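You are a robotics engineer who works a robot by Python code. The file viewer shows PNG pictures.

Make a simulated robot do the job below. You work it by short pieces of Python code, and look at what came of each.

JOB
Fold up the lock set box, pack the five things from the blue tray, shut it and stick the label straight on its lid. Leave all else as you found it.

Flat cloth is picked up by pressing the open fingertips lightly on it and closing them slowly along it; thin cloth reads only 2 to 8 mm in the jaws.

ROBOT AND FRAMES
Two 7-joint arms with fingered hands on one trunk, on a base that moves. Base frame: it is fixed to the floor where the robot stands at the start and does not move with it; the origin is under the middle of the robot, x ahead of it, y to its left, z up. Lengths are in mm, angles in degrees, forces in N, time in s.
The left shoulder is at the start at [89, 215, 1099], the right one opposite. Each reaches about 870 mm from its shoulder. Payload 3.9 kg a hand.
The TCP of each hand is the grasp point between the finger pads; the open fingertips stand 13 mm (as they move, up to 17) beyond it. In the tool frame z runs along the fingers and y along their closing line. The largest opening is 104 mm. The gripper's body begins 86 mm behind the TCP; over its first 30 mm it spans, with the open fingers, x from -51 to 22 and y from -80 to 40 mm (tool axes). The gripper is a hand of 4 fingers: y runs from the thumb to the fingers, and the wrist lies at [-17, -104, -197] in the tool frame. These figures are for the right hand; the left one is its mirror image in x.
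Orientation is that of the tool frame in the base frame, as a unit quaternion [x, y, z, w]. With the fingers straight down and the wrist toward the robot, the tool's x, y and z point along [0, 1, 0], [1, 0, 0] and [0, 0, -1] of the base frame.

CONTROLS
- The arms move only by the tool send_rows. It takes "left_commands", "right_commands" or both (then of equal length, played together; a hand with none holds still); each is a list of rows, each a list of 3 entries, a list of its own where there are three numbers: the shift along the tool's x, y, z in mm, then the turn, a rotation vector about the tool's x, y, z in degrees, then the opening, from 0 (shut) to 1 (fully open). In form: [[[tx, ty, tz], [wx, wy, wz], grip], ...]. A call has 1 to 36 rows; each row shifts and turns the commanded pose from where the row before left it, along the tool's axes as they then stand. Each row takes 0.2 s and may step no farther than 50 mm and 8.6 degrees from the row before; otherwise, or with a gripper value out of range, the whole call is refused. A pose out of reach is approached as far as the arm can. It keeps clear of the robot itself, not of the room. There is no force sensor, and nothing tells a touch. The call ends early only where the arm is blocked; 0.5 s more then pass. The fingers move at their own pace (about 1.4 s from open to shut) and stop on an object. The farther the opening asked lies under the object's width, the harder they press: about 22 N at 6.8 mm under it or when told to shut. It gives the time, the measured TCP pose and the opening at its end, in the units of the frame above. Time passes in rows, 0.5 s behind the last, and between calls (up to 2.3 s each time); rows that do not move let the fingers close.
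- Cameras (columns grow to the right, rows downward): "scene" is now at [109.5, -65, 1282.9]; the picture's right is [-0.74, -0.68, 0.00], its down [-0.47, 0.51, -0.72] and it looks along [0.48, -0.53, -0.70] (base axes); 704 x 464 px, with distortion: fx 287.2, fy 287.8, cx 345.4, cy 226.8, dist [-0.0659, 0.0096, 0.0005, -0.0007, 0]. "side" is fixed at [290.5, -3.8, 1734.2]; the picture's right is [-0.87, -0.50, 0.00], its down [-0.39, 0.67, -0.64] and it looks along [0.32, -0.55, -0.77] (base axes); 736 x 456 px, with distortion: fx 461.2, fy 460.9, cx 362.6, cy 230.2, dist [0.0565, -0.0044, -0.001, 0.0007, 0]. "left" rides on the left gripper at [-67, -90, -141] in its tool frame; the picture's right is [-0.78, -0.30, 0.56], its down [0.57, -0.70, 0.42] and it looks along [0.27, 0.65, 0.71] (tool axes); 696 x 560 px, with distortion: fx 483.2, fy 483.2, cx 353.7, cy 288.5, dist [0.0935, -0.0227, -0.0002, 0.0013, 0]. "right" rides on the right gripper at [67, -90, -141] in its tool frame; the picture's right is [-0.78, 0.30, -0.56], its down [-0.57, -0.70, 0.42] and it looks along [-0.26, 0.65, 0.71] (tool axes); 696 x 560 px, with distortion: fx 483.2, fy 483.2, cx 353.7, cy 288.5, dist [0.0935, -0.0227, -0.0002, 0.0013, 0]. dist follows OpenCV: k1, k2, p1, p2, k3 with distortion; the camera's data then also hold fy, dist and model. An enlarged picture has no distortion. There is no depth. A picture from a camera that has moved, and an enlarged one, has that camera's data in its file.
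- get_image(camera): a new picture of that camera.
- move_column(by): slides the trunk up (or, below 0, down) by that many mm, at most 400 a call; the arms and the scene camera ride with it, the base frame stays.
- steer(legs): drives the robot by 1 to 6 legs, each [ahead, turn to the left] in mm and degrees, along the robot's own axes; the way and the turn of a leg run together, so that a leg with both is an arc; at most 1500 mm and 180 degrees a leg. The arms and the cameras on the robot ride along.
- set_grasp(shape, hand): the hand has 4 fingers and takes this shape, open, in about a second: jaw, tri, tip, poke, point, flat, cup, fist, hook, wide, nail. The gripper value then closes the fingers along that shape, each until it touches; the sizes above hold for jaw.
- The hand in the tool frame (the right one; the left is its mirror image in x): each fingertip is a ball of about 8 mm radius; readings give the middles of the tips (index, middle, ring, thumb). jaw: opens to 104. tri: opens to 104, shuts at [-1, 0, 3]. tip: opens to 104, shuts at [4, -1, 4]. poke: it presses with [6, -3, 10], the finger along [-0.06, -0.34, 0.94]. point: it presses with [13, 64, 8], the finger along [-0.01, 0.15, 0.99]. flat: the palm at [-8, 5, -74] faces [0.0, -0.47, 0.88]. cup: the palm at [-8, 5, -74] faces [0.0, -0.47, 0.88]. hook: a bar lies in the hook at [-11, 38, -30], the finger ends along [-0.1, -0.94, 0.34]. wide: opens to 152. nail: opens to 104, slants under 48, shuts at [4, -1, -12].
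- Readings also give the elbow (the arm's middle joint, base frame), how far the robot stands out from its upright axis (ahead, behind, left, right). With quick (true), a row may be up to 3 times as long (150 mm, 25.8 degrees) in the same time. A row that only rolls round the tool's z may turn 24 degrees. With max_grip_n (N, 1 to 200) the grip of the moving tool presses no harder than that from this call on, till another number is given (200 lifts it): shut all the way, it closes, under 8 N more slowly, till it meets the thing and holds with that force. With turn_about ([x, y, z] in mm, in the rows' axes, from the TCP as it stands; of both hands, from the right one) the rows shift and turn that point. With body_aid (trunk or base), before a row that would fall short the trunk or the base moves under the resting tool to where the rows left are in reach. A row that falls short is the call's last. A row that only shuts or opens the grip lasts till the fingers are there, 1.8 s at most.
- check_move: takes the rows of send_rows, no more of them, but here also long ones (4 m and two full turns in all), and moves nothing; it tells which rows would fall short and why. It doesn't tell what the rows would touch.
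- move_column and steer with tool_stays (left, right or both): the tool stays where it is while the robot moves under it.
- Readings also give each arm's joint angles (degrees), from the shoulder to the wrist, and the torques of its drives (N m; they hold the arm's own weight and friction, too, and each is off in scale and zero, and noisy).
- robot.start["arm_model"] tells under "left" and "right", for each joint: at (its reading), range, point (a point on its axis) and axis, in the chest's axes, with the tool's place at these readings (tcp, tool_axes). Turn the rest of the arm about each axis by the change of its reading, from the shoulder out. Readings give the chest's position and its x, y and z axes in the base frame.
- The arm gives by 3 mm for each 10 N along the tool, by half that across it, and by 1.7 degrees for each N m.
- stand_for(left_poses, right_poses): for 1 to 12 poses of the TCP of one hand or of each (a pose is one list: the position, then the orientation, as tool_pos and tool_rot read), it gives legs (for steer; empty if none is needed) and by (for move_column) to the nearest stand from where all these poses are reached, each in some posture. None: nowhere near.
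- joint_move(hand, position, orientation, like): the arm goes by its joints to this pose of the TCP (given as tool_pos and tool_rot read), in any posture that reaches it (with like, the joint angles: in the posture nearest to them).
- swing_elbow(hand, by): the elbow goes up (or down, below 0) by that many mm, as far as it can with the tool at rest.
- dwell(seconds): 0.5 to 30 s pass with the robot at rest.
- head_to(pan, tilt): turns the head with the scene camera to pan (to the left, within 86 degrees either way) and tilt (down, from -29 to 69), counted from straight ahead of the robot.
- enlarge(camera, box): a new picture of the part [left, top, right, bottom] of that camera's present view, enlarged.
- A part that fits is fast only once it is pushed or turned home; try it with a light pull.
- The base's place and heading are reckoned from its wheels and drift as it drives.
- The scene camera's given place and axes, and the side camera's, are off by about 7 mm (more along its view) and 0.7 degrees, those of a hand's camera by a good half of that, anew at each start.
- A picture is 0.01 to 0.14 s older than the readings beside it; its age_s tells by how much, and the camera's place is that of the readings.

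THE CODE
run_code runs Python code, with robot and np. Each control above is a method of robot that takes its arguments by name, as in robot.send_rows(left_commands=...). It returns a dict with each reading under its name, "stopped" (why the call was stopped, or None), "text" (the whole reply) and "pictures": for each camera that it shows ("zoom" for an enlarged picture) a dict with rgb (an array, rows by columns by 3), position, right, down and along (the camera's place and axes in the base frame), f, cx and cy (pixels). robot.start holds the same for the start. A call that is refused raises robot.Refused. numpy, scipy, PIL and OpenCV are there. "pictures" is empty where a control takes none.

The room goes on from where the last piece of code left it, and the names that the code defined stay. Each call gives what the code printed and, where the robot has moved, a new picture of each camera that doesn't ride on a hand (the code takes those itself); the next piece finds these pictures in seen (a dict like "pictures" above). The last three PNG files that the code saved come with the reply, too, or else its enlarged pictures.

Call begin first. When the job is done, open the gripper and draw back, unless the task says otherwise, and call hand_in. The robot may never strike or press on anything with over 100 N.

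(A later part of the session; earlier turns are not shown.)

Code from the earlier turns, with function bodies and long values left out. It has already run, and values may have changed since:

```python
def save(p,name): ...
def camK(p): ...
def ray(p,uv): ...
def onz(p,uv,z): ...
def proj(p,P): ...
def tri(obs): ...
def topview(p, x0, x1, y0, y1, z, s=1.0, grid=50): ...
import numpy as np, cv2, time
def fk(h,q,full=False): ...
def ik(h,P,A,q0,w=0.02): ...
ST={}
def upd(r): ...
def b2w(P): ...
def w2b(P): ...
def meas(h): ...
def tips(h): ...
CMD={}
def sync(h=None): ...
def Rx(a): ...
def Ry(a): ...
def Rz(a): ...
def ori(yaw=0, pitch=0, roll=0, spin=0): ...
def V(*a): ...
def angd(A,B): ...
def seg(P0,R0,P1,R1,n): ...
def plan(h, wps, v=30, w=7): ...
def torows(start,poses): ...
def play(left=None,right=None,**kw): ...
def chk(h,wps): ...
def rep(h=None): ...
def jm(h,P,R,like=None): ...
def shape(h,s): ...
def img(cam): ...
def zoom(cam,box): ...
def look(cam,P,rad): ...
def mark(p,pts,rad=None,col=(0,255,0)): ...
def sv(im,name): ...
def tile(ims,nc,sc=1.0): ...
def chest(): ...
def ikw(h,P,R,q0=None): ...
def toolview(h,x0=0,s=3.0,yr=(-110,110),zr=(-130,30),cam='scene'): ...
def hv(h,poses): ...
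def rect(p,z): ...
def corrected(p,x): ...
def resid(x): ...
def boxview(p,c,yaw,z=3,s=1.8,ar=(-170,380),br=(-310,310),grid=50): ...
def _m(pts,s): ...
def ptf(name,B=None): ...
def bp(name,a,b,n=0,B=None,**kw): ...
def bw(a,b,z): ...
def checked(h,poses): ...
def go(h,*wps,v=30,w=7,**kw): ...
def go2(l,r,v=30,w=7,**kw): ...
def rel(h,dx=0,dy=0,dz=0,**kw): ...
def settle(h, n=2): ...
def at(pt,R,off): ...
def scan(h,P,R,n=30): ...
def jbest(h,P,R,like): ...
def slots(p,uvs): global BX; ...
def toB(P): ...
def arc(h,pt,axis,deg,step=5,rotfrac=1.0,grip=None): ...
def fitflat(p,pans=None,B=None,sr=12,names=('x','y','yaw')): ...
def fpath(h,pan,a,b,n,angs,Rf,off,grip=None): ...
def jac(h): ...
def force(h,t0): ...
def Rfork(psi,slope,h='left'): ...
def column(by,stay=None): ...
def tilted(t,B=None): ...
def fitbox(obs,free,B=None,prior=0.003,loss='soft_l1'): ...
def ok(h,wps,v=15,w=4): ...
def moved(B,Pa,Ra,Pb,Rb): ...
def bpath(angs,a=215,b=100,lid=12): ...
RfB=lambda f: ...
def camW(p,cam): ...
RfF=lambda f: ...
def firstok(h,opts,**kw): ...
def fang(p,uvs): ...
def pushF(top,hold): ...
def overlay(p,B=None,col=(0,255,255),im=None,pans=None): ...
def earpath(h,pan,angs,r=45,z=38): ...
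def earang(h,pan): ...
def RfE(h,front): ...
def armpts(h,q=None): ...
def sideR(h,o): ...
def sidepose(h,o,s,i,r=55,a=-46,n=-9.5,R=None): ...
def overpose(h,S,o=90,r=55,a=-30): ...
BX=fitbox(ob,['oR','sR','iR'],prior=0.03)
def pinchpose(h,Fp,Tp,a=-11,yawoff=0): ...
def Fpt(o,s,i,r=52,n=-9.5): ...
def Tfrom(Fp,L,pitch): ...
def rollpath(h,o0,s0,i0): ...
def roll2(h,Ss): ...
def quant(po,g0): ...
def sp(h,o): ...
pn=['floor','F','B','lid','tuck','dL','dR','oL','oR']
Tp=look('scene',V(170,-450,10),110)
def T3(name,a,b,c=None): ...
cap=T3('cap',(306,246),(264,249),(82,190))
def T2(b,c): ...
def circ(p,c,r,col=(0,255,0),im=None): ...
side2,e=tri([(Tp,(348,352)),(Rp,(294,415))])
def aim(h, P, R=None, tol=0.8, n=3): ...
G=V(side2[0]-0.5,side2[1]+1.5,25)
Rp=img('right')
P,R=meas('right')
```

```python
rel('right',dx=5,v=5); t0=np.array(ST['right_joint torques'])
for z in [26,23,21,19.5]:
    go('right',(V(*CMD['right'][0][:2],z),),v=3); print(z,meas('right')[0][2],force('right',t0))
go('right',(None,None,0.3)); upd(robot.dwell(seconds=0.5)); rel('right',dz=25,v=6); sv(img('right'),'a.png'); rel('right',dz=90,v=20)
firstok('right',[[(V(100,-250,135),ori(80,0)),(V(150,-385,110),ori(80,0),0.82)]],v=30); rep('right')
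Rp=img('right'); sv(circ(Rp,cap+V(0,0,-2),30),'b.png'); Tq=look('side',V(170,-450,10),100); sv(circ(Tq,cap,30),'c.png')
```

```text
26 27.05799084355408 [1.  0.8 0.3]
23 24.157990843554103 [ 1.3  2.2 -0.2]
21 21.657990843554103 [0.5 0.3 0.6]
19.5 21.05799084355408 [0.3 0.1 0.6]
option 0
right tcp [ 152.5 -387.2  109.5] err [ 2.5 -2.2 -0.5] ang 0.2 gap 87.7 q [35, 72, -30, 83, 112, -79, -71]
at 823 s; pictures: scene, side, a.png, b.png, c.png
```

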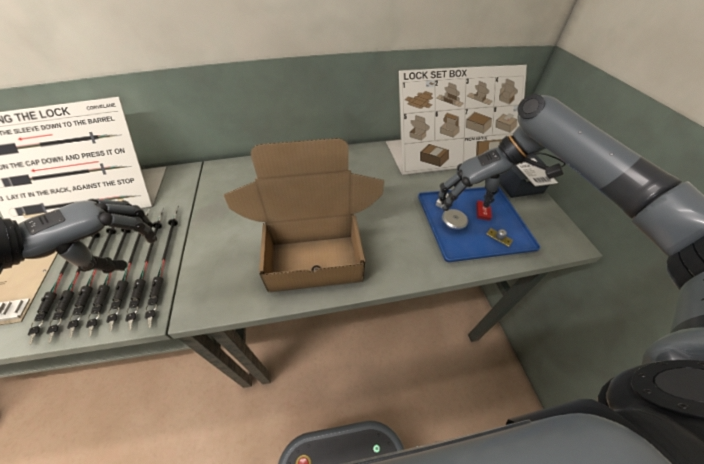

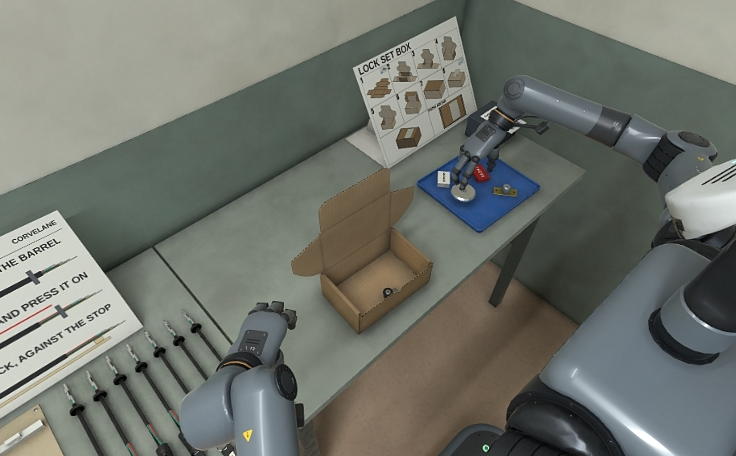

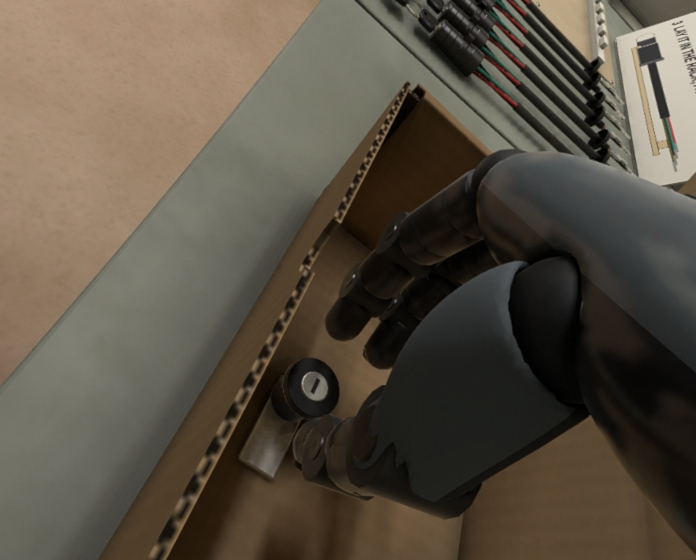

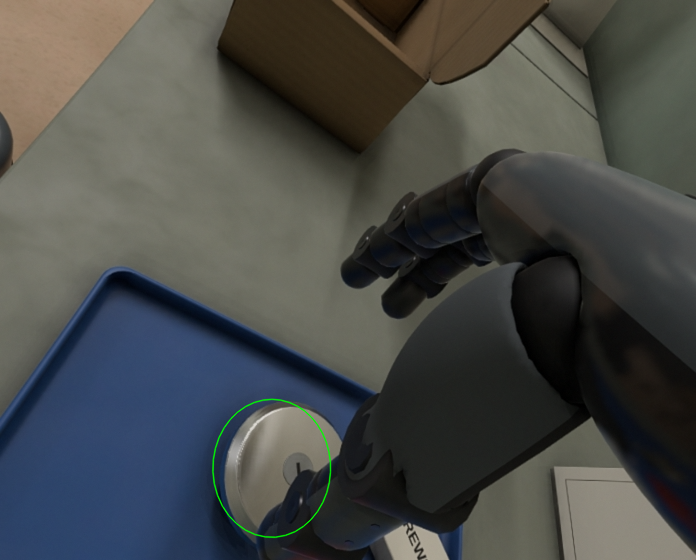

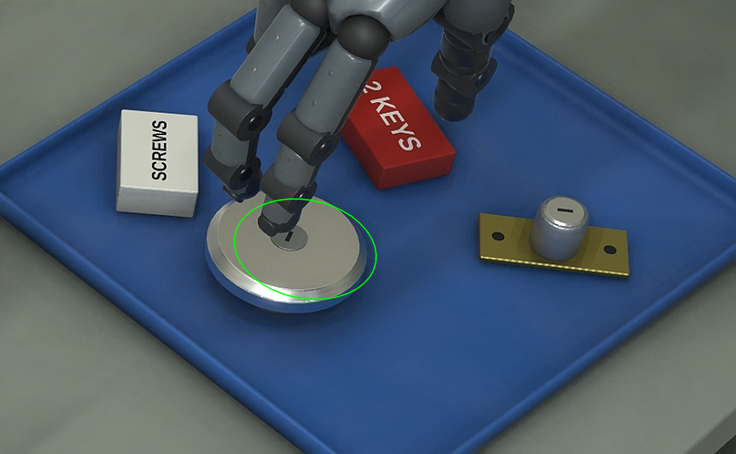

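```python
c1_=onz(Rp,(298,469),31); c2_=onz(Tq,(289,237),32.6); print(c1_,c2_,tri([(Rp,(298,469)),(Tq,(289,237))]))
cap=V(*((c1_+c2_)/2)[:2],31)
R=ori(80,0); G=at(V(cap[0],cap[1],23),R,V(-1,0,3.5))
go('right',(G+V(0,0,35),R,0.80),v=15); aim('right',G+V(0,0,35),n=1); go('right',(CMD['right'][0]-V(0,0,35),),v=7); rep('right'); print(meas('right')[0]-G,tips('right'))
go('right',(None,None,0),max_grip_n=14); upd(robot.dwell(seconds=0.7)); rep('right'); print(tips('right')); zg=meas('right')[0][2]
rel('right',dz=40,v=8); rep('right'); sv(img('right'),'a.png'); sv(look('side',meas('right')[0],80),'b.png')
```

```text
[ 181.5 -397.8   31. ] [ 178.3 -398.5   32.6] (array([ 179.3, -398.6,   33. ]), [1.1, 1.1])
aim [-1.7 -1.6 -1.1]
right tcp [ 178.3 -401.6   26.3] err [ 1.7 -1.9  2. ] ang 0.2 gap 82.1 q [38, 60, -34, 65, 106, -79, -82]
[-0.6 -3.6 -0.2] [[ 175.7 -351.5   21.6]
 [ 197.9 -354.7   22.4]
 [ 206.6 -414.3   80.3]
 [ 169.2 -451.2   23.2]]
right tcp [ 178.2 -401.6   26.3] err [ 1.6 -2.   2. ] ang 0.2 gap 59.2 q [38, 60, -34, 65, 106, -79, -82]
[[ 174.3 -363.    21.9]
 [ 195.7 -365.7   22.1]
 [ 206.4 -412.9   88.6]
 [ 171.6 -439.    23.5]]
right tcp [ 178.2 -401.    65.1] err [ 1.6 -1.3  0.8] ang 0.2 gap 59.2 q [39, 64, -33, 69, 108, -80, -78]
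at 831 s; pictures: scene, side, a.png, b.png
```

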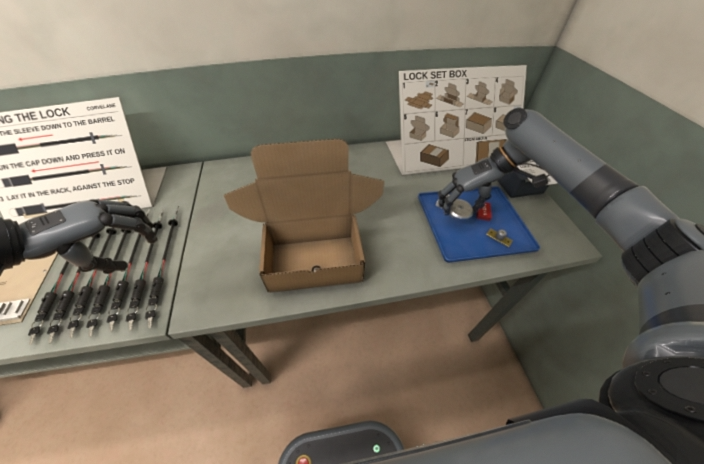

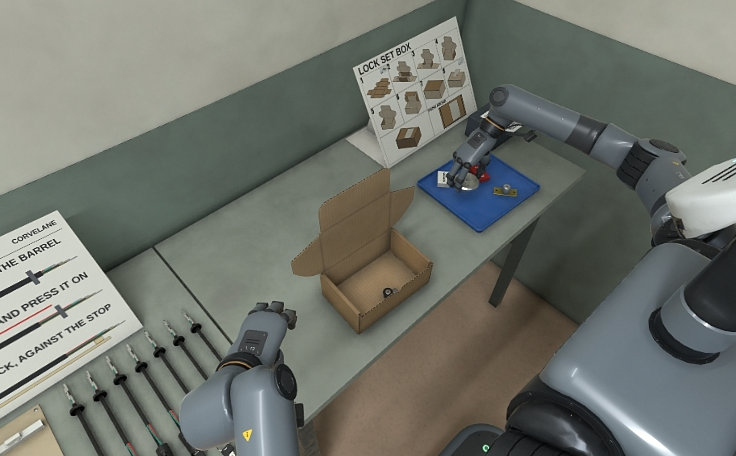

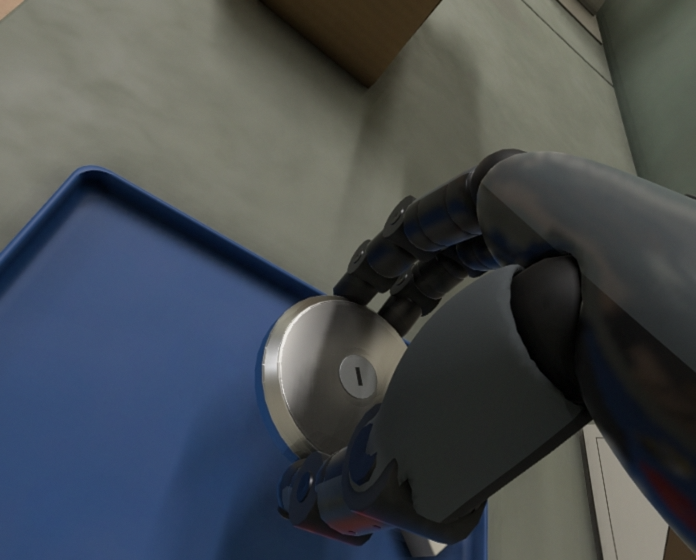

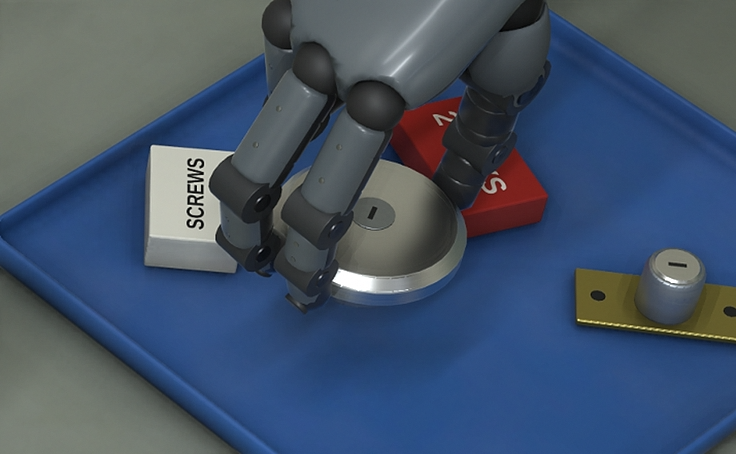

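```python
R=ori(BX['yaw']+76,0)
go('right',(CMD['right'][0]*[1,1,0]+V(0,0,135),),(V(100,-260,135),R),(bw(-10,-32,135),),v=22); go('right',(bw(8,-32,115),),v=15); aim('right',bw(8,-32,115),n=1); print(armpts('right'))
go('right',(CMD['right'][0]*[1,1,0]+V(0,0,36),),v=12); rep('right'); print(toB(meas('right')[0])); t0=np.array(ST['right_joint torques'])
sv(overlay(look('side',bw(0,0,50),110),pans=pn),'a.png')
for z in [29,26,24,22.5]:
    go('right',(V(*CMD['right'][0][:2],z),),v=3); print(z,meas('right')[0][2],force('right',t0))
sv(img('right'),'b.png')
```

```text
aim [ 0.8 -0.5  0.8]
{'w6': array([ 119., -149.,  313.]), 'w5': array([  65., -122.,  322.]), 'elbow': array([-120., -408.,  290.]), 'cam': array([  43., -112.,  258.])}
right tcp [131.8 -45.1  37.3] err [ 1.1 -1.5  1.3] ang 0.1 gap 59.1 q [42, 47, -55, 106, 72, -54, -18]
[  7.7 -33.3  37.3]
29 30.657990843554103 [-0.3 -2.   2.5]
26 27.757990843554012 [-0.6 -2.   1.9]
24 26.157990843554103 [-0.  -2.2  2.5]
22.5 25.957990843554057 [-0.6 -2.2  2.6]
at 841 s; pictures: scene, side, a.png, b.png
```

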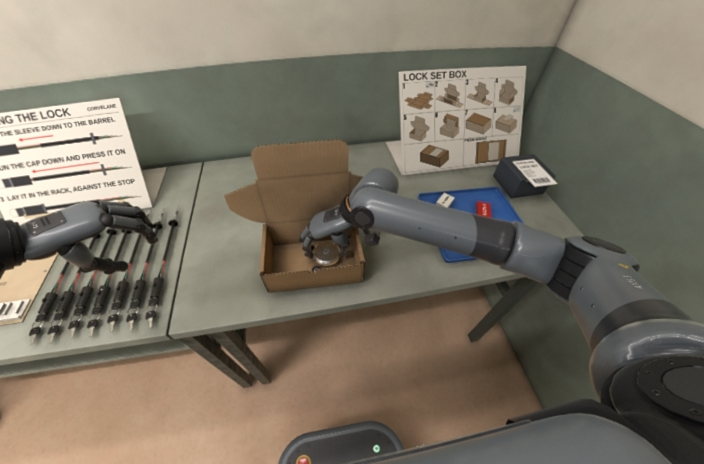

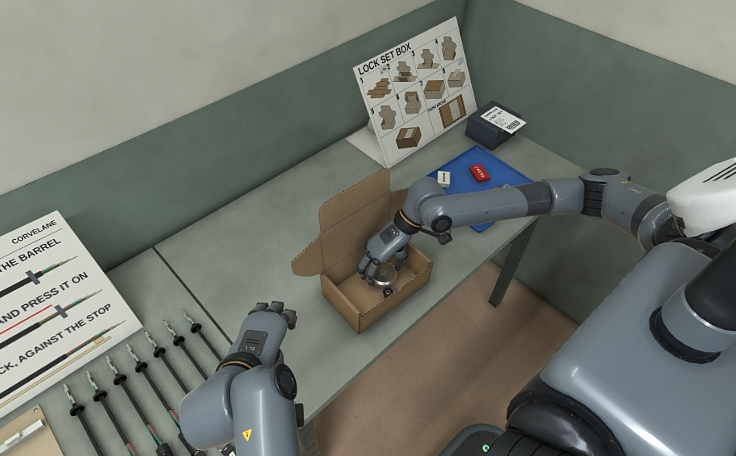

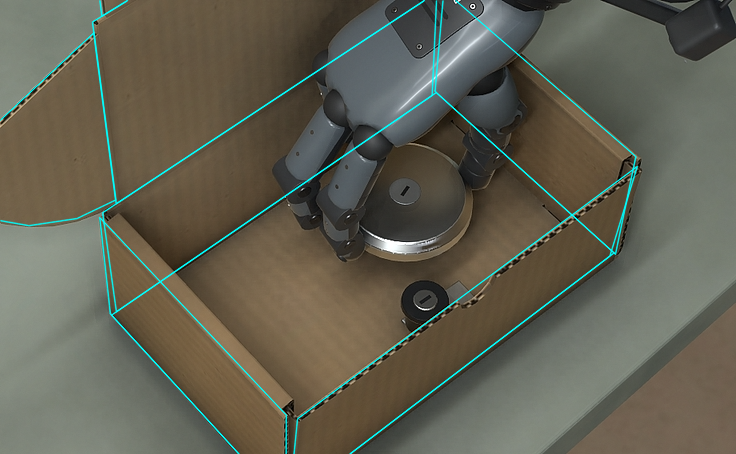

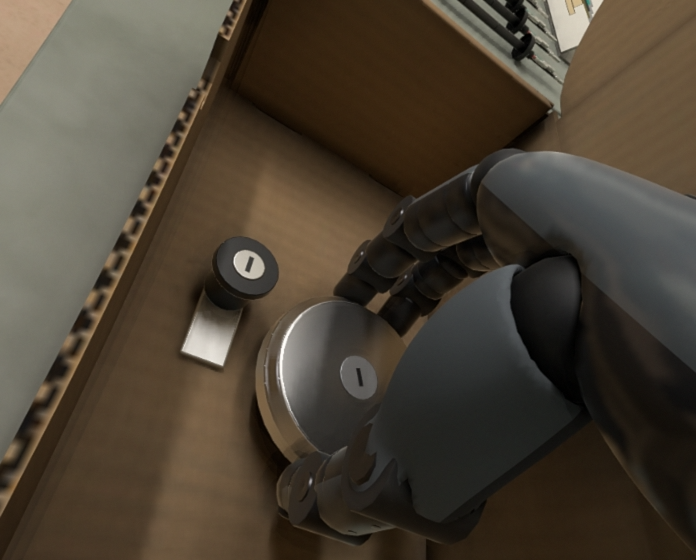

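```python
go('right',(None,None,0.72)); upd(robot.dwell(seconds=0.5)); rel('right',dz=25,v=6); go('right',(bw(4,-32,115),),(bw(-12,-32,135),),v=20)
KC=V(202.5,-499,20); R=ori(62,0); G=at(V(KC[0],KC[1],14),R,V(-1,0,3.5))
firstok('right',[[(V(100,-260,135),ori(70,0),0.48),(G+V(0,0,90),R),(G+V(0,0,45),)]],v=30); rep('right')
def rectp(p,c,L,W,ang,im=None,col=(0,255,0)):
    im=p['rgb'].copy() if im is None else im
    P=np.array(c)+np.array([[L/2,W/2,0],[L/2,-W/2,0],[-L/2,-W/2,0],[-L/2,W/2,0]])@Rz(ang).T
    cv2.polylines(im,[(proj(p,P)*16).astype(np.int32)],True,col,1,cv2.LINE_AA,4); return im
Rp=img('right'); sv(rectp(Rp,KC,62,34,152),'a.png'); p=look('scene',KC+V(0,0,20),70); sv(rectp(p,KC,62,34,152),'b.png')
```

```text
option 0
right tcp [ 202.6 -498.6   64.8] err [ 1.  -0.1  2.3] ang 0.4 gap 50.2 q [45, 60, -30, 46, 104, -80, -80]
at 850 s; pictures: scene, side, a.png, b.png
```

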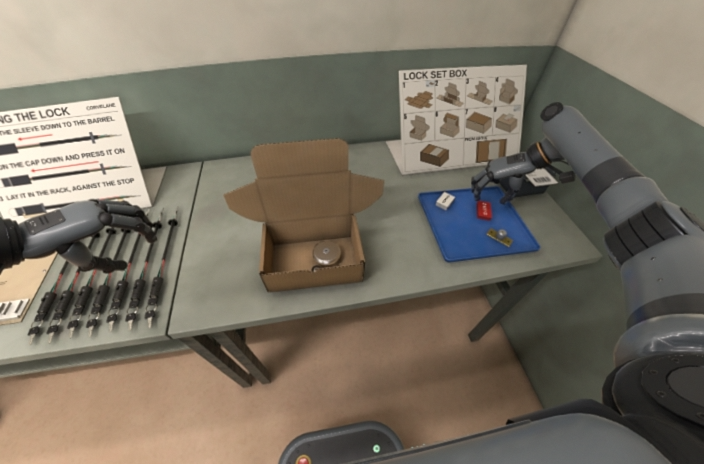

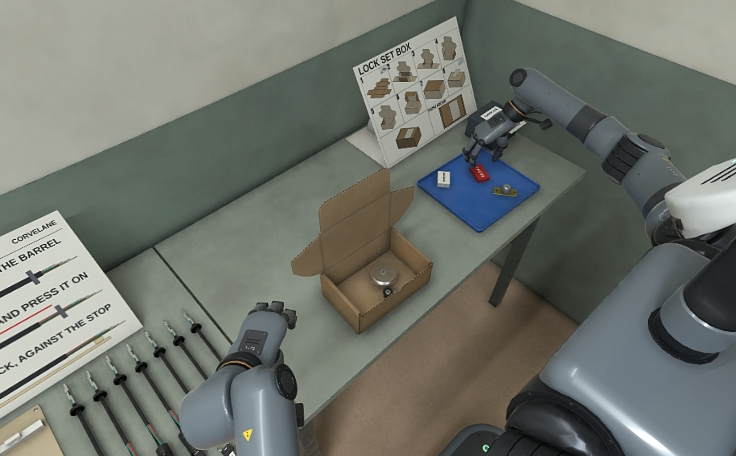

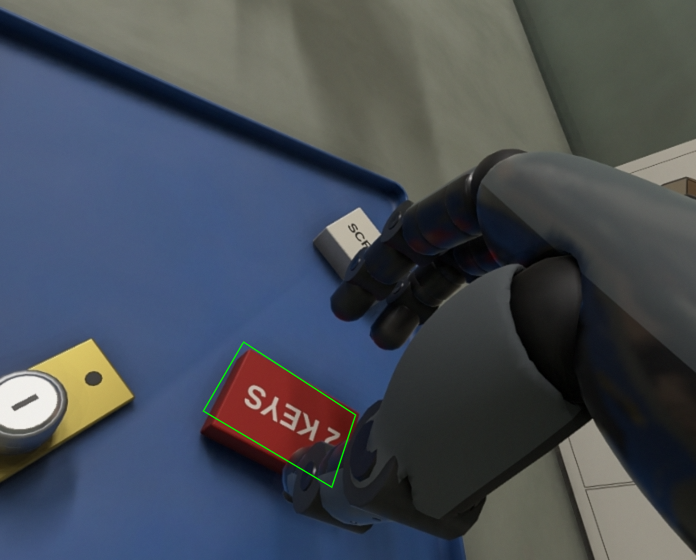

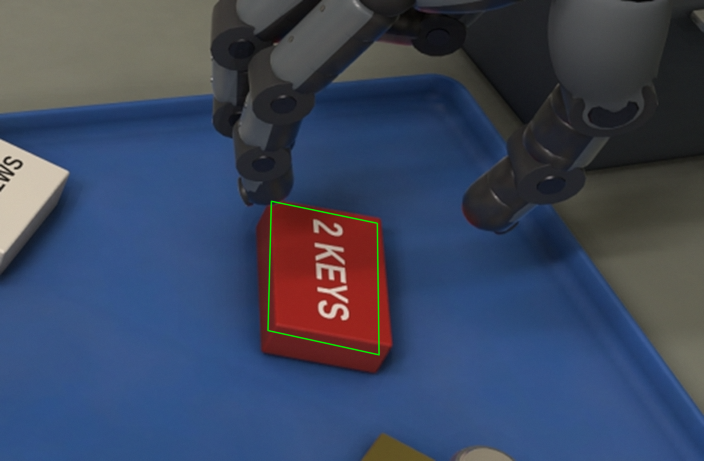

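```python
KC=V(203,-501.5,20); R=ori(63.5,0); G=at(V(KC[0],KC[1],14),R,V(-1.5,0,3.5))
go('right',(G+V(0,0,25),R),v=10); d=G+V(0,0,25)-meas('right')[0]; go('right',(G+d*0.7,),v=6); rep('right'); print(meas('right')[0]-G,tips('right'))
go('right',(None,None,0),max_grip_n=10); upd(robot.dwell(seconds=0.7)); rep('right'); zg=meas('right')[0][2]
rel('right',dz=40,v=8); sv(img('right'),'a.png')
R=ori(BX['yaw'],0)
firstok('right',[[(CMD['right'][0]*[1,1,0]+V(0,0,135),),(V(100,-260,135),ori(45,0)),(bw(-25,-20,135),ori(15,0)),(bw(-2,52,125),R)]],v=25); rep('right'); print(armpts('right'))
sv(overlay(look('side',bw(0,0,80),130),pans=pn),'b.png')
```

```text
right tcp [ 201.2 -500.9   17.6] err [ 0.4 -0.5  2. ] ang 0.3 gap 50.2 q [53, 51, -33, 24, 102, -81, -93]
[-0.4 -0.1  0.1] [[ 207.4 -466.7   13.7]
 [ 225.5 -475.8   14.3]
 [ 224.7 -520.3   72.1]
 [ 186.1 -531.7   14. ]]
right tcp [ 201.1 -501.    17.4] err [ 0.3 -0.5  1.8] ang 0.3 gap 31.6 q [53, 51, -33, 24, 102, -81, -93]
option 0
right tcp [127.4  40.2 124.9] err [ 1.7 -0.3 -0.1] ang 0.0 gap 30.2 q [51, 27, -64, 111, 21, -96, 82]
{'w6': array([ 21.,  28., 321.]), 'w5': array([-27.,  39., 285.]), 'elbow': array([ -83., -296.,  240.]), 'cam': array([ 39., 111., 266.])}
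at 863 s; pictures: scene, side, a.png, b.png
```

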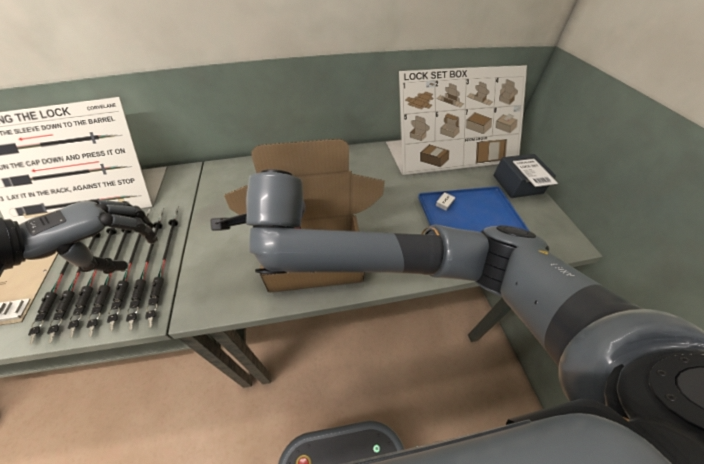

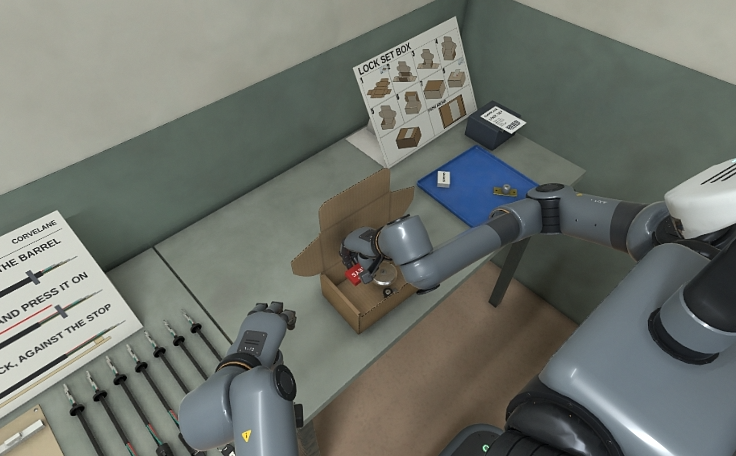

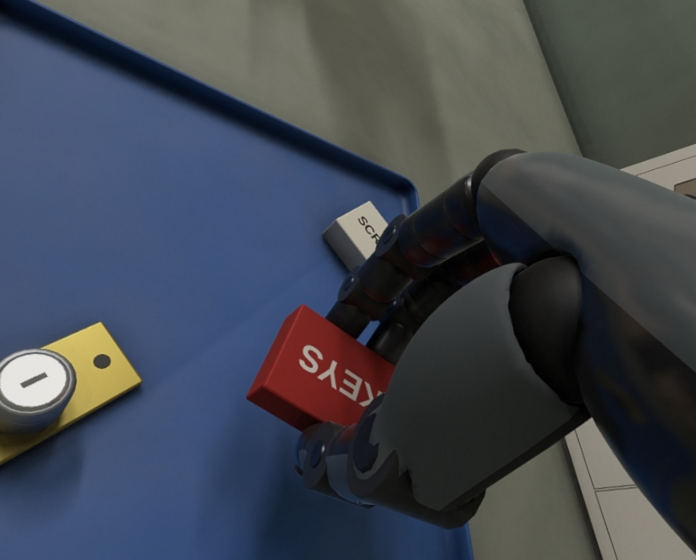

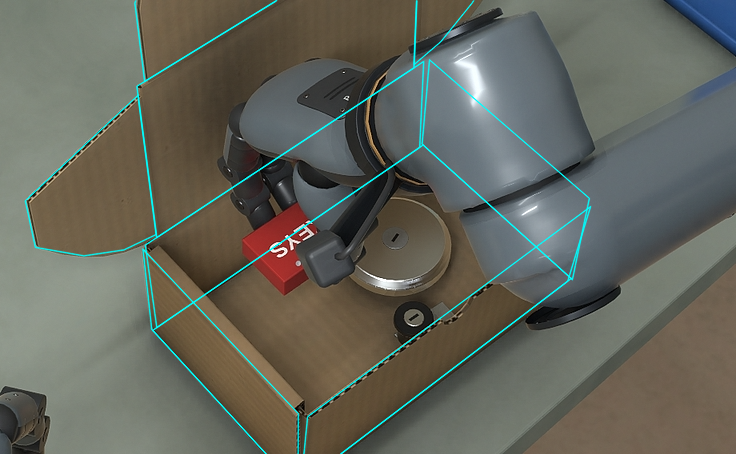

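```python
def place(h,zs,thr=1.6):
    e0=meas(h)[0][2]-CMD[h][0][2]
    for z in zs:
        go(h,(V(*CMD[h][0][:2],z),),v=3); e=meas(h)[0][2]-z; print(z,round(meas(h)[0][2],1),end='; ')
    print()
go('right',(bw(3,52,90),),(bw(4,52,28),),v=12); rep('right'); print(toB(meas('right')[0]))
place('right',[21,18,16,14.5])
go('right',(None,None,0.42)); upd(robot.dwell(seconds=0.5)); rel('right',dz=25,v=6); sv(img('right'),'a.png'); go('right',(bw(-2,52,125),),v=20)
SC=V(257,-406,21); R=ori(39.5,0); G=at(V(SC[0],SC[1],14),R,V(-1.5,0,3.5))
firstok('right',[[(bw(-25,-20,135),ori(15,0)),(V(100,-260,135),ori(40,0),0.48),(G+V(0,0,90),R),(G+V(0,0,45),)]],v=30); rep('right')
Rp=img('right'); sv(rectp(Rp,SC,50,34,130),'b.png'); p=look('scene',SC+V(0,0,20),70); sv(rectp(p,SC,50,34,130),'c.png')
```

```text
right tcp [133.7  39.3  29.4] err [ 2.1 -1.   1.4] ang 0.2 gap 30.2 q [46, 26, -71, 102, 14, -84, 84]
[ 6.1 51.1 29.4]
21 22.1; 18 19.8; 16 16.5; 14.5 16.3; 
option 0
right tcp [ 257.2 -408.5   66.4] err [ 1.1 -3.7  3.9] ang 0.2 gap 48.6 q [41, 63, -38, 70, 94, -56, -38]
at 878 s; pictures: scene, side, a.png, b.png, c.png
```

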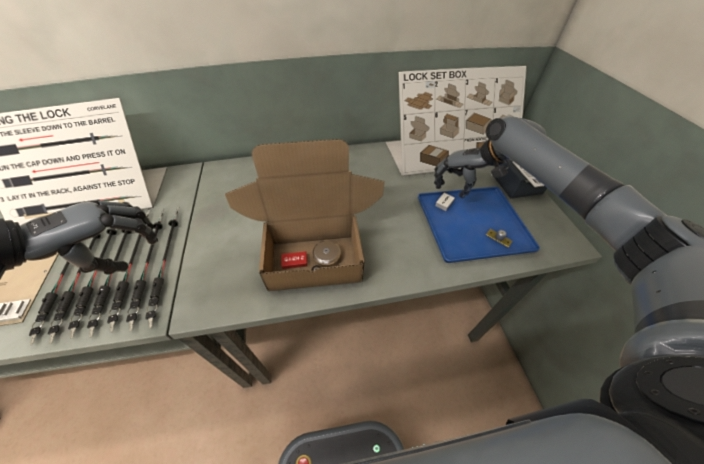

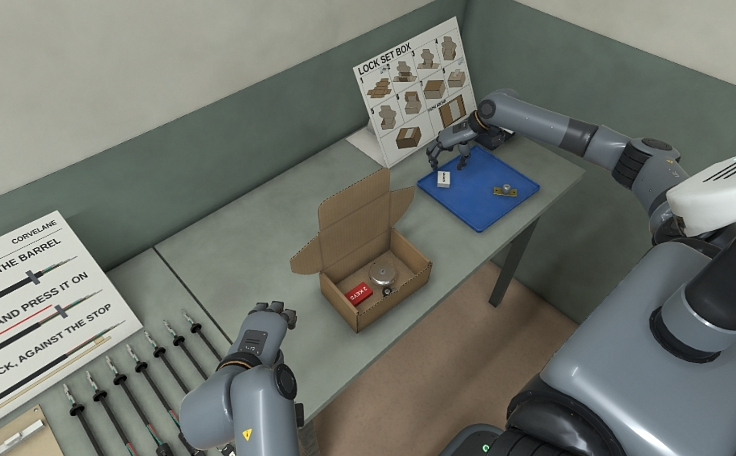

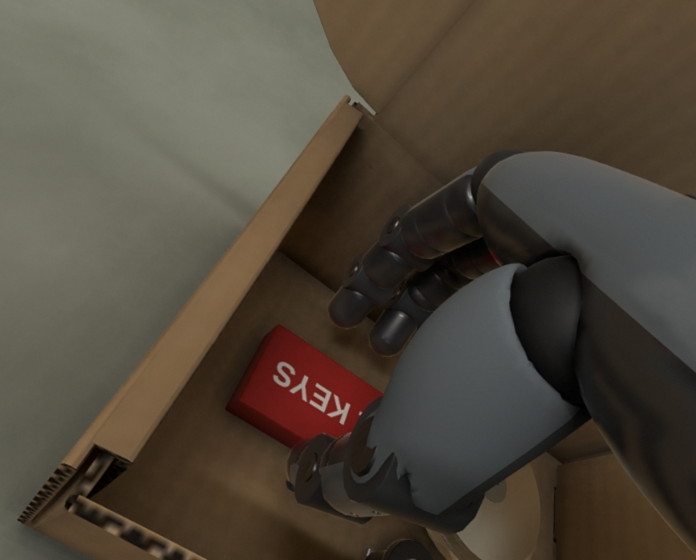

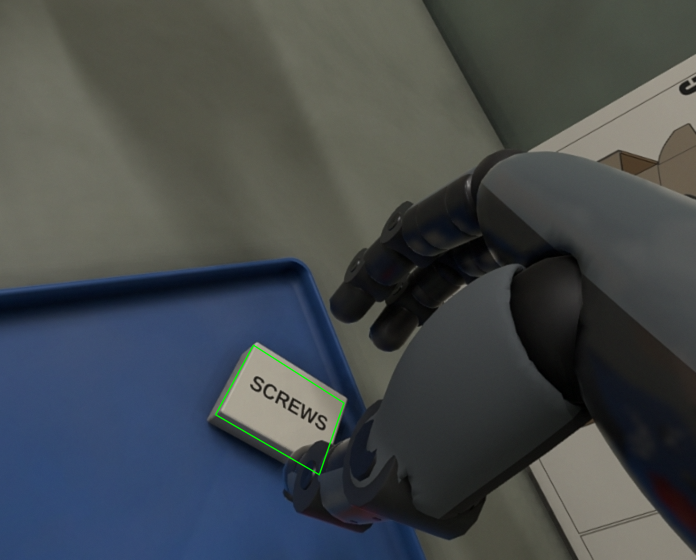

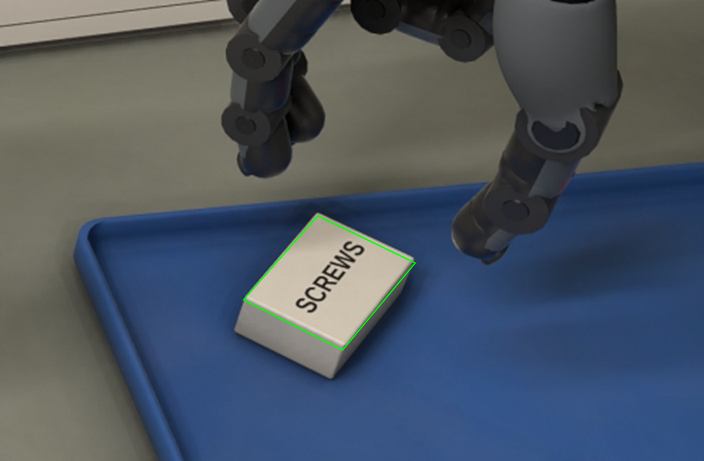

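```python
go('right',(G+V(0,0,22),R,0.42),v=10); d=G+V(0,0,22)-meas('right')[0]; go('right',(G+d*0.7,),v=6); rep('right'); print(meas('right')[0]-G,tips('right'))
go('right',(None,None,0),max_grip_n=10); upd(robot.dwell(seconds=0.7)); rep('right'); zg=meas('right')[0][2]
rel('right',dz=60,v=10); sv(img('right'),'a.png')
q=look('side',bw(0,0,40),100); p=look('scene',bw(0,0,40),110)
sv(rectp(q,bw(6,50,20),62,34,BX['yaw']+90,im=overlay(q,pans=pn)),'b.png'); sv(rectp(p,bw(6,50,20),62,34,BX['yaw']+90,im=overlay(p,pans=pn)),'c.png')
```

```text
right tcp [ 257.8 -406.5   17.7] err [ 2.6 -3.1  1.6] ang 0.2 gap 43.4 q [40, 58, -39, 64, 93, -53, -42]
[ 1.7 -1.6  0.2] [[ 275.  -380.1   13.3]
 [ 286.8 -396.    13.6]
 [ 271.8 -433.7   72.3]
 [ 234.3 -426.1   14.5]]
right tcp [ 257.9 -406.5   17.2] err [ 2.7 -3.2  1.1] ang 0.3 gap 28.8 q [40, 58, -39, 64, 93, -53, -42]
at 884 s; pictures: scene, side, a.png, b.png, c.png
```

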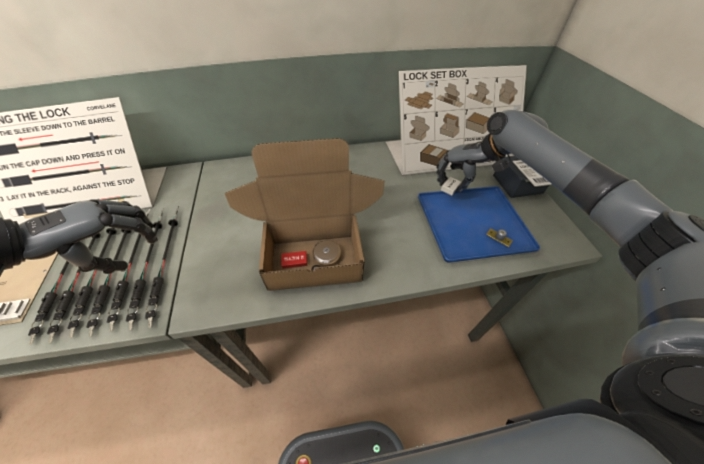

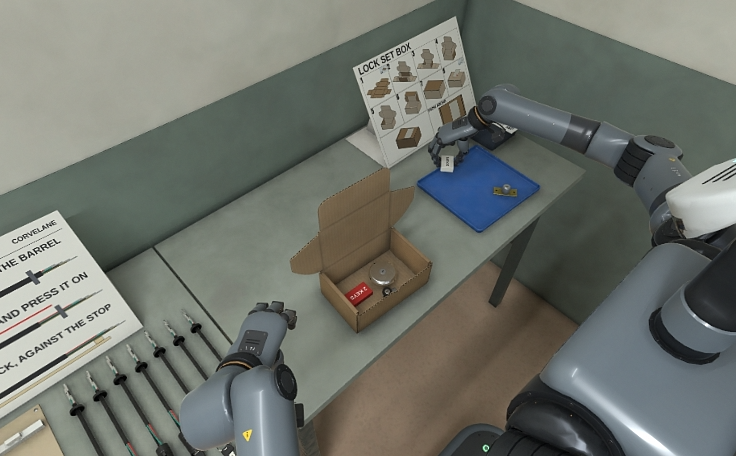

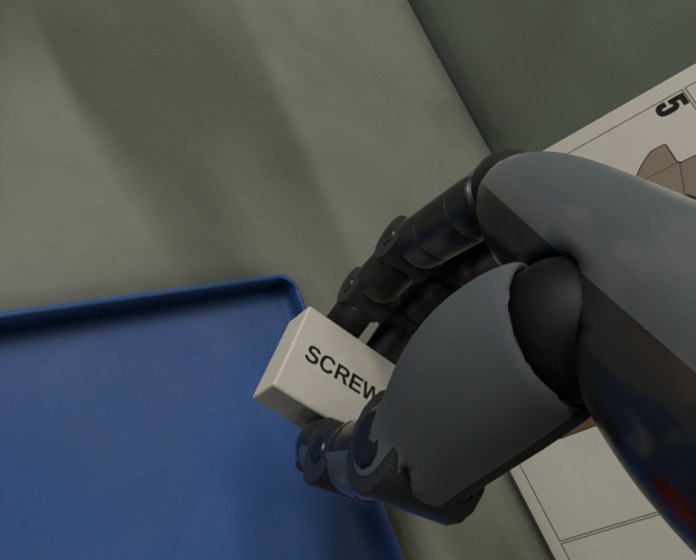

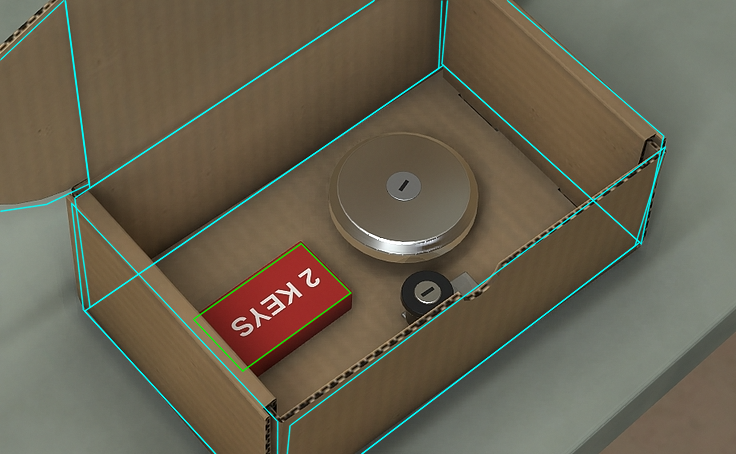

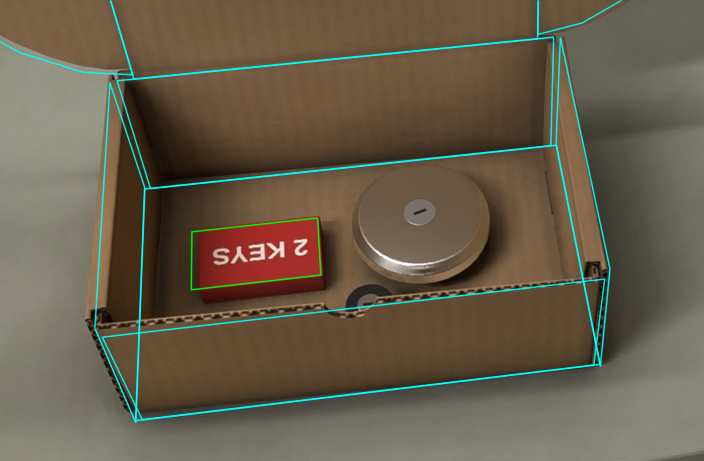

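```python
KW=bw(5.5,50,0); BX.update(x=127.5,y=-11,yaw=-3.0,F=88.5)
R=ori(-2.4,0)
firstok('right',[[(CMD['right'][0]*[1,1,0]+V(0,0,135),),(V(100,-260,135),ori(40,0)),(bw(-25,-20,135),ori(15,0)),(KW+V(-6,0,125),R),(KW+V(-2,0,90),)]],v=25)
d=KW+V(0,0,90)-meas('right')[0]; go('right',(V(*(CMD['right'][0]+d)[:2],46),),v=12); rep('right'); print(meas('right')[0]-KW)
place('right',[39,36,34,32.5,31])
go('right',(None,None,0.40)); upd(robot.dwell(seconds=0.5)); rel('right',dz=25,v=6); sv(img('right'),'a.png'); go('right',(KW+V(-8,0,125),),v=20)
SE=V(110.8,-501,28); R=ori(37.5,0); G=at(V(SE[0],SE[1],19.5),R,V(-1,0,3.5))
firstok('right',[[(bw(-25,-20,135),ori(15,0)),(V(100,-260,135),ori(37,0),0.38),(G+V(0,0,90),R),(G+V(0,0,45),)]],v=30); rep('right')
Rp=img('right'); sv(circ(Rp,SE,10),'b.png'); p=look('side',SE,60); sv(circ(p,SE,10),'c.png')
```

```text
option 0
right tcp [135.   37.   47.1] err [ 2.5 -1.5  1.1] ang 0.3 gap 27.6 q [47, 26, -70, 104, 15, -86, 84]
[ 1.9 -1.2 47.1]
39 42.1; 36 37.7; 34 36.4; 32.5 33.9; 31 33.0; 
option 0
right tcp [ 111.5 -501.1   69.2] err [ 1.3 -0.9  1.2] ang 0.0 gap 39.6 q [14, 91, -30, 91, 120, -44, -50]
at 905 s; pictures: scene, side, a.png, b.png, c.png
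```

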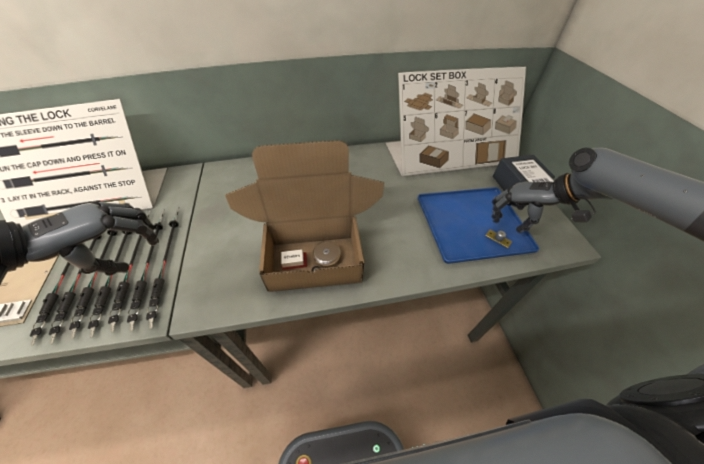

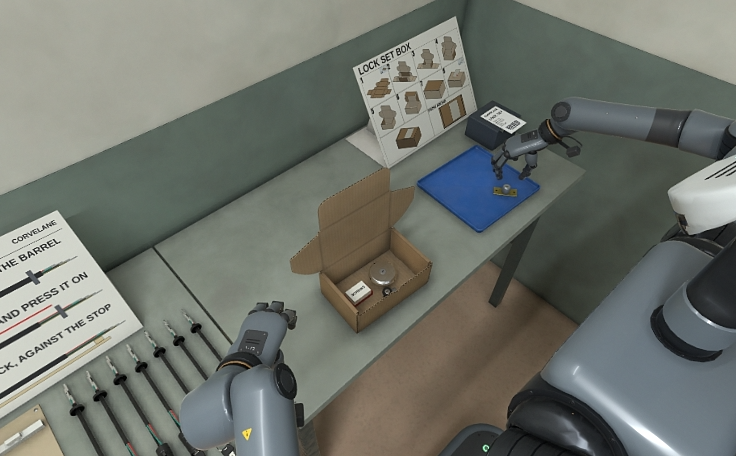

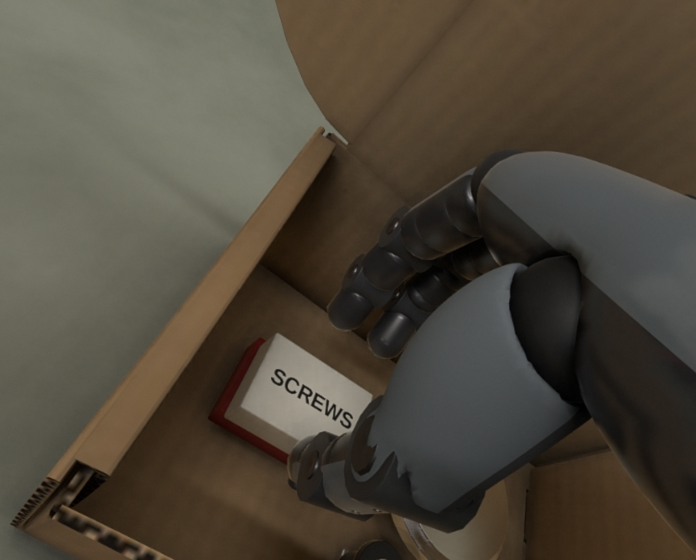

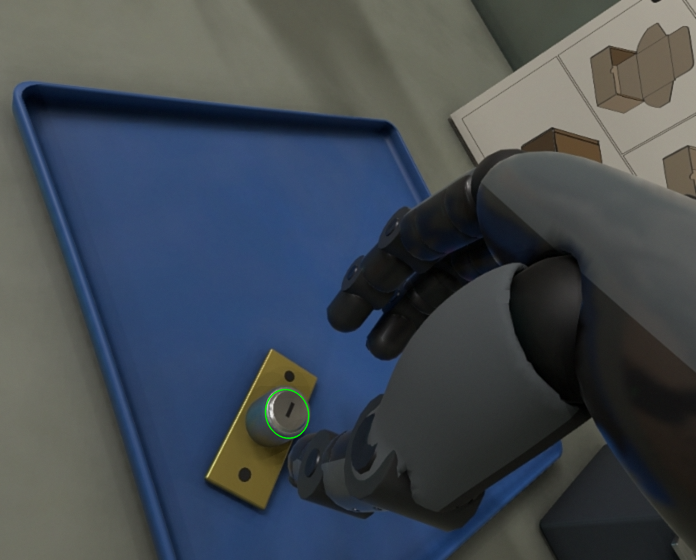

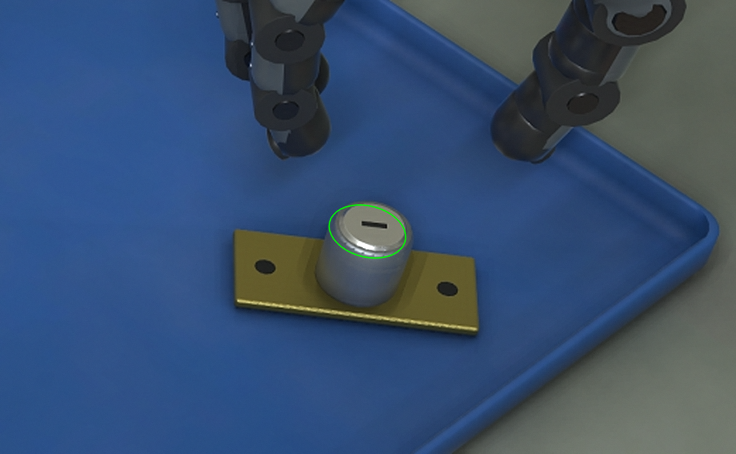

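```python
rep('right'); rep('left')
print(SE, G if 'G' in globals() else None)
import inspect
print(BX)
p=img('right'); sv(p,'a.png')
p2=img('side'); sv(p2,'b.png')
```

```text
right tcp [ 111.5 -501.1   69.2] err [ 1.3 -0.9  1.2] ang 0.0 gap 39.6 q [14, 91, -30, 91, 120, -44, -50]
left tcp [ 57.2 280.6 216.3] err [-0.4  0.5  0.1] ang 0.1 gap 46.5 q [-33, 82, 32, 132, 115, -42, -34]
[ 110.8 -501.    28. ] [ 110.2 -500.2   23. ]
{'x': 127.5, 'y': -11, 'yaw': -3.0, 'F': 88.5, 'B': 88, 'lid': 0, 'tuck': 0.0, 'eFL': 91.0, 'eBL': 95, 'dL': 0.0, 'oL': 90, 'sL': 90, 'iL': 90, 'eFR': 97, 'eBR': 93, 'dR': 0.0, 'oR': 90, 'sR': 90, 'iR': 90}
at 905 s; pictures: a.png, b.png
```

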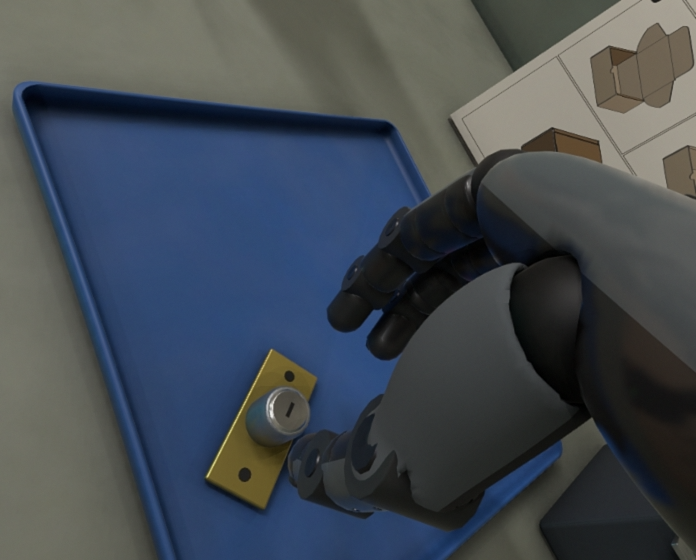

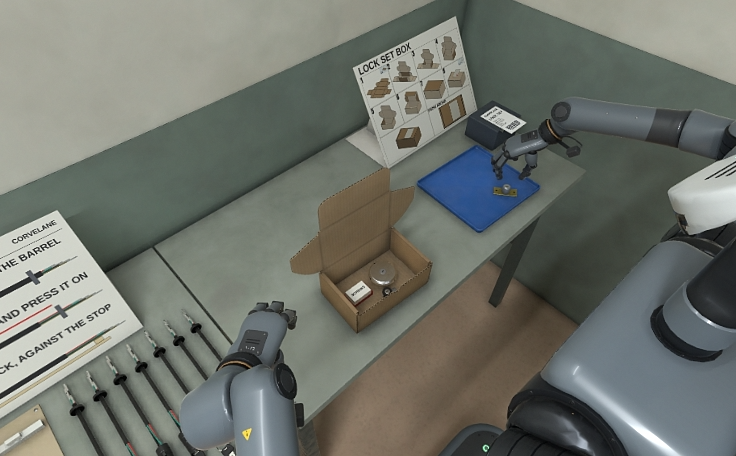

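```python
R=ori(37.5,0)
go('right',(G+V(0,0,22),R,0.38),v=15)
e=meas('right')[0]-(G+V(0,0,22)); print('err',e)
G2=G-0.7*V(e[0],e[1],0)
go('right',(G2,R,None),v=8)
rep('right'); print(np.round(tips('right'),1))
p=img('right'); sv(p,'a.png')
```

```text
err [ 1.9 -1.7  1.6]
right tcp [ 110.2 -499.8   25.6] err [ 1.4 -0.8  2.6] ang 0.1 gap 39.6 q [13, 86, -32, 87, 117, -42, -52]
[[ 126.4 -475.    21.7]
 [ 139.5 -491.7   22. ]
 [ 122.4 -527.5   80.1]
 [  87.9 -517.8   22.9]]
at 906 s; pictures: scene, side, a.png
```

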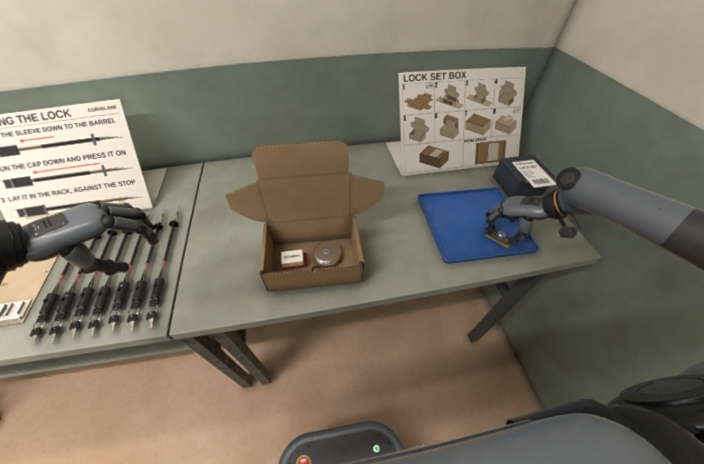

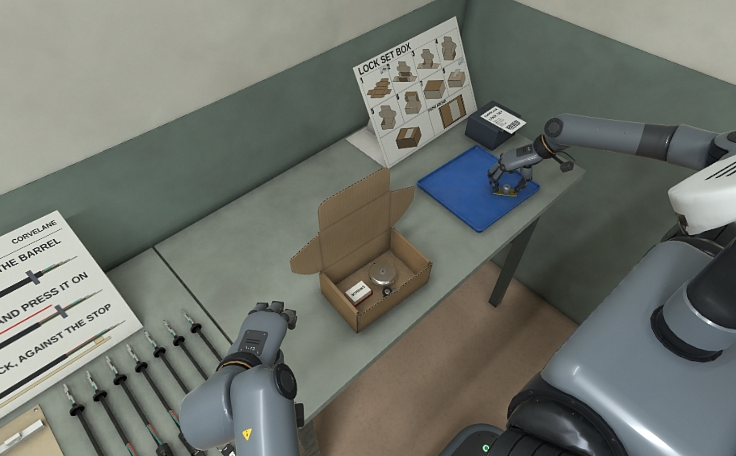

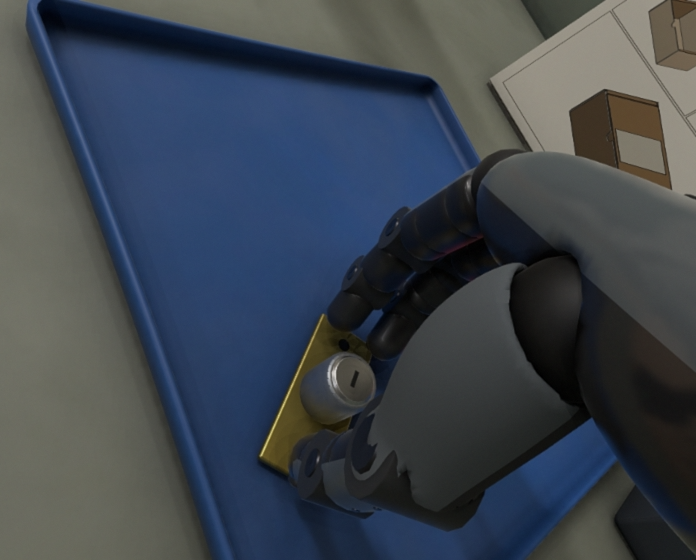

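```python
rel('right',0,0,-2,v=5)
go('right',(None,None,0),max_grip_n=10)
rep('right'); print(np.round(tips('right'),1))
rel('right',0,0,40,v=10)
rep('right')
p=img('right'); sv(p,'a.png')
z=look('side',meas('right')[0],70); sv(z,'b.png')
```

```text
right tcp [ 112.3 -499.6   22.7] err [ 3.5 -0.6  1.7] ang 0.1 gap 10.6 q [13, 85, -32, 87, 117, -42, -52]
[[ 118.4 -484.2   18.3]
 [ 130.4 -500.6   18.3]
 [ 124.9 -527.5   76.9]
 [  97.9 -510.3   19.9]]
right tcp [ 110.1 -498.9   63. ] err [1.2 0.1 2. ] ang 0.1 gap 10.3 q [12, 91, -29, 91, 119, -44, -50]
at 910 s; pictures: scene, side, a.png, b.png
```

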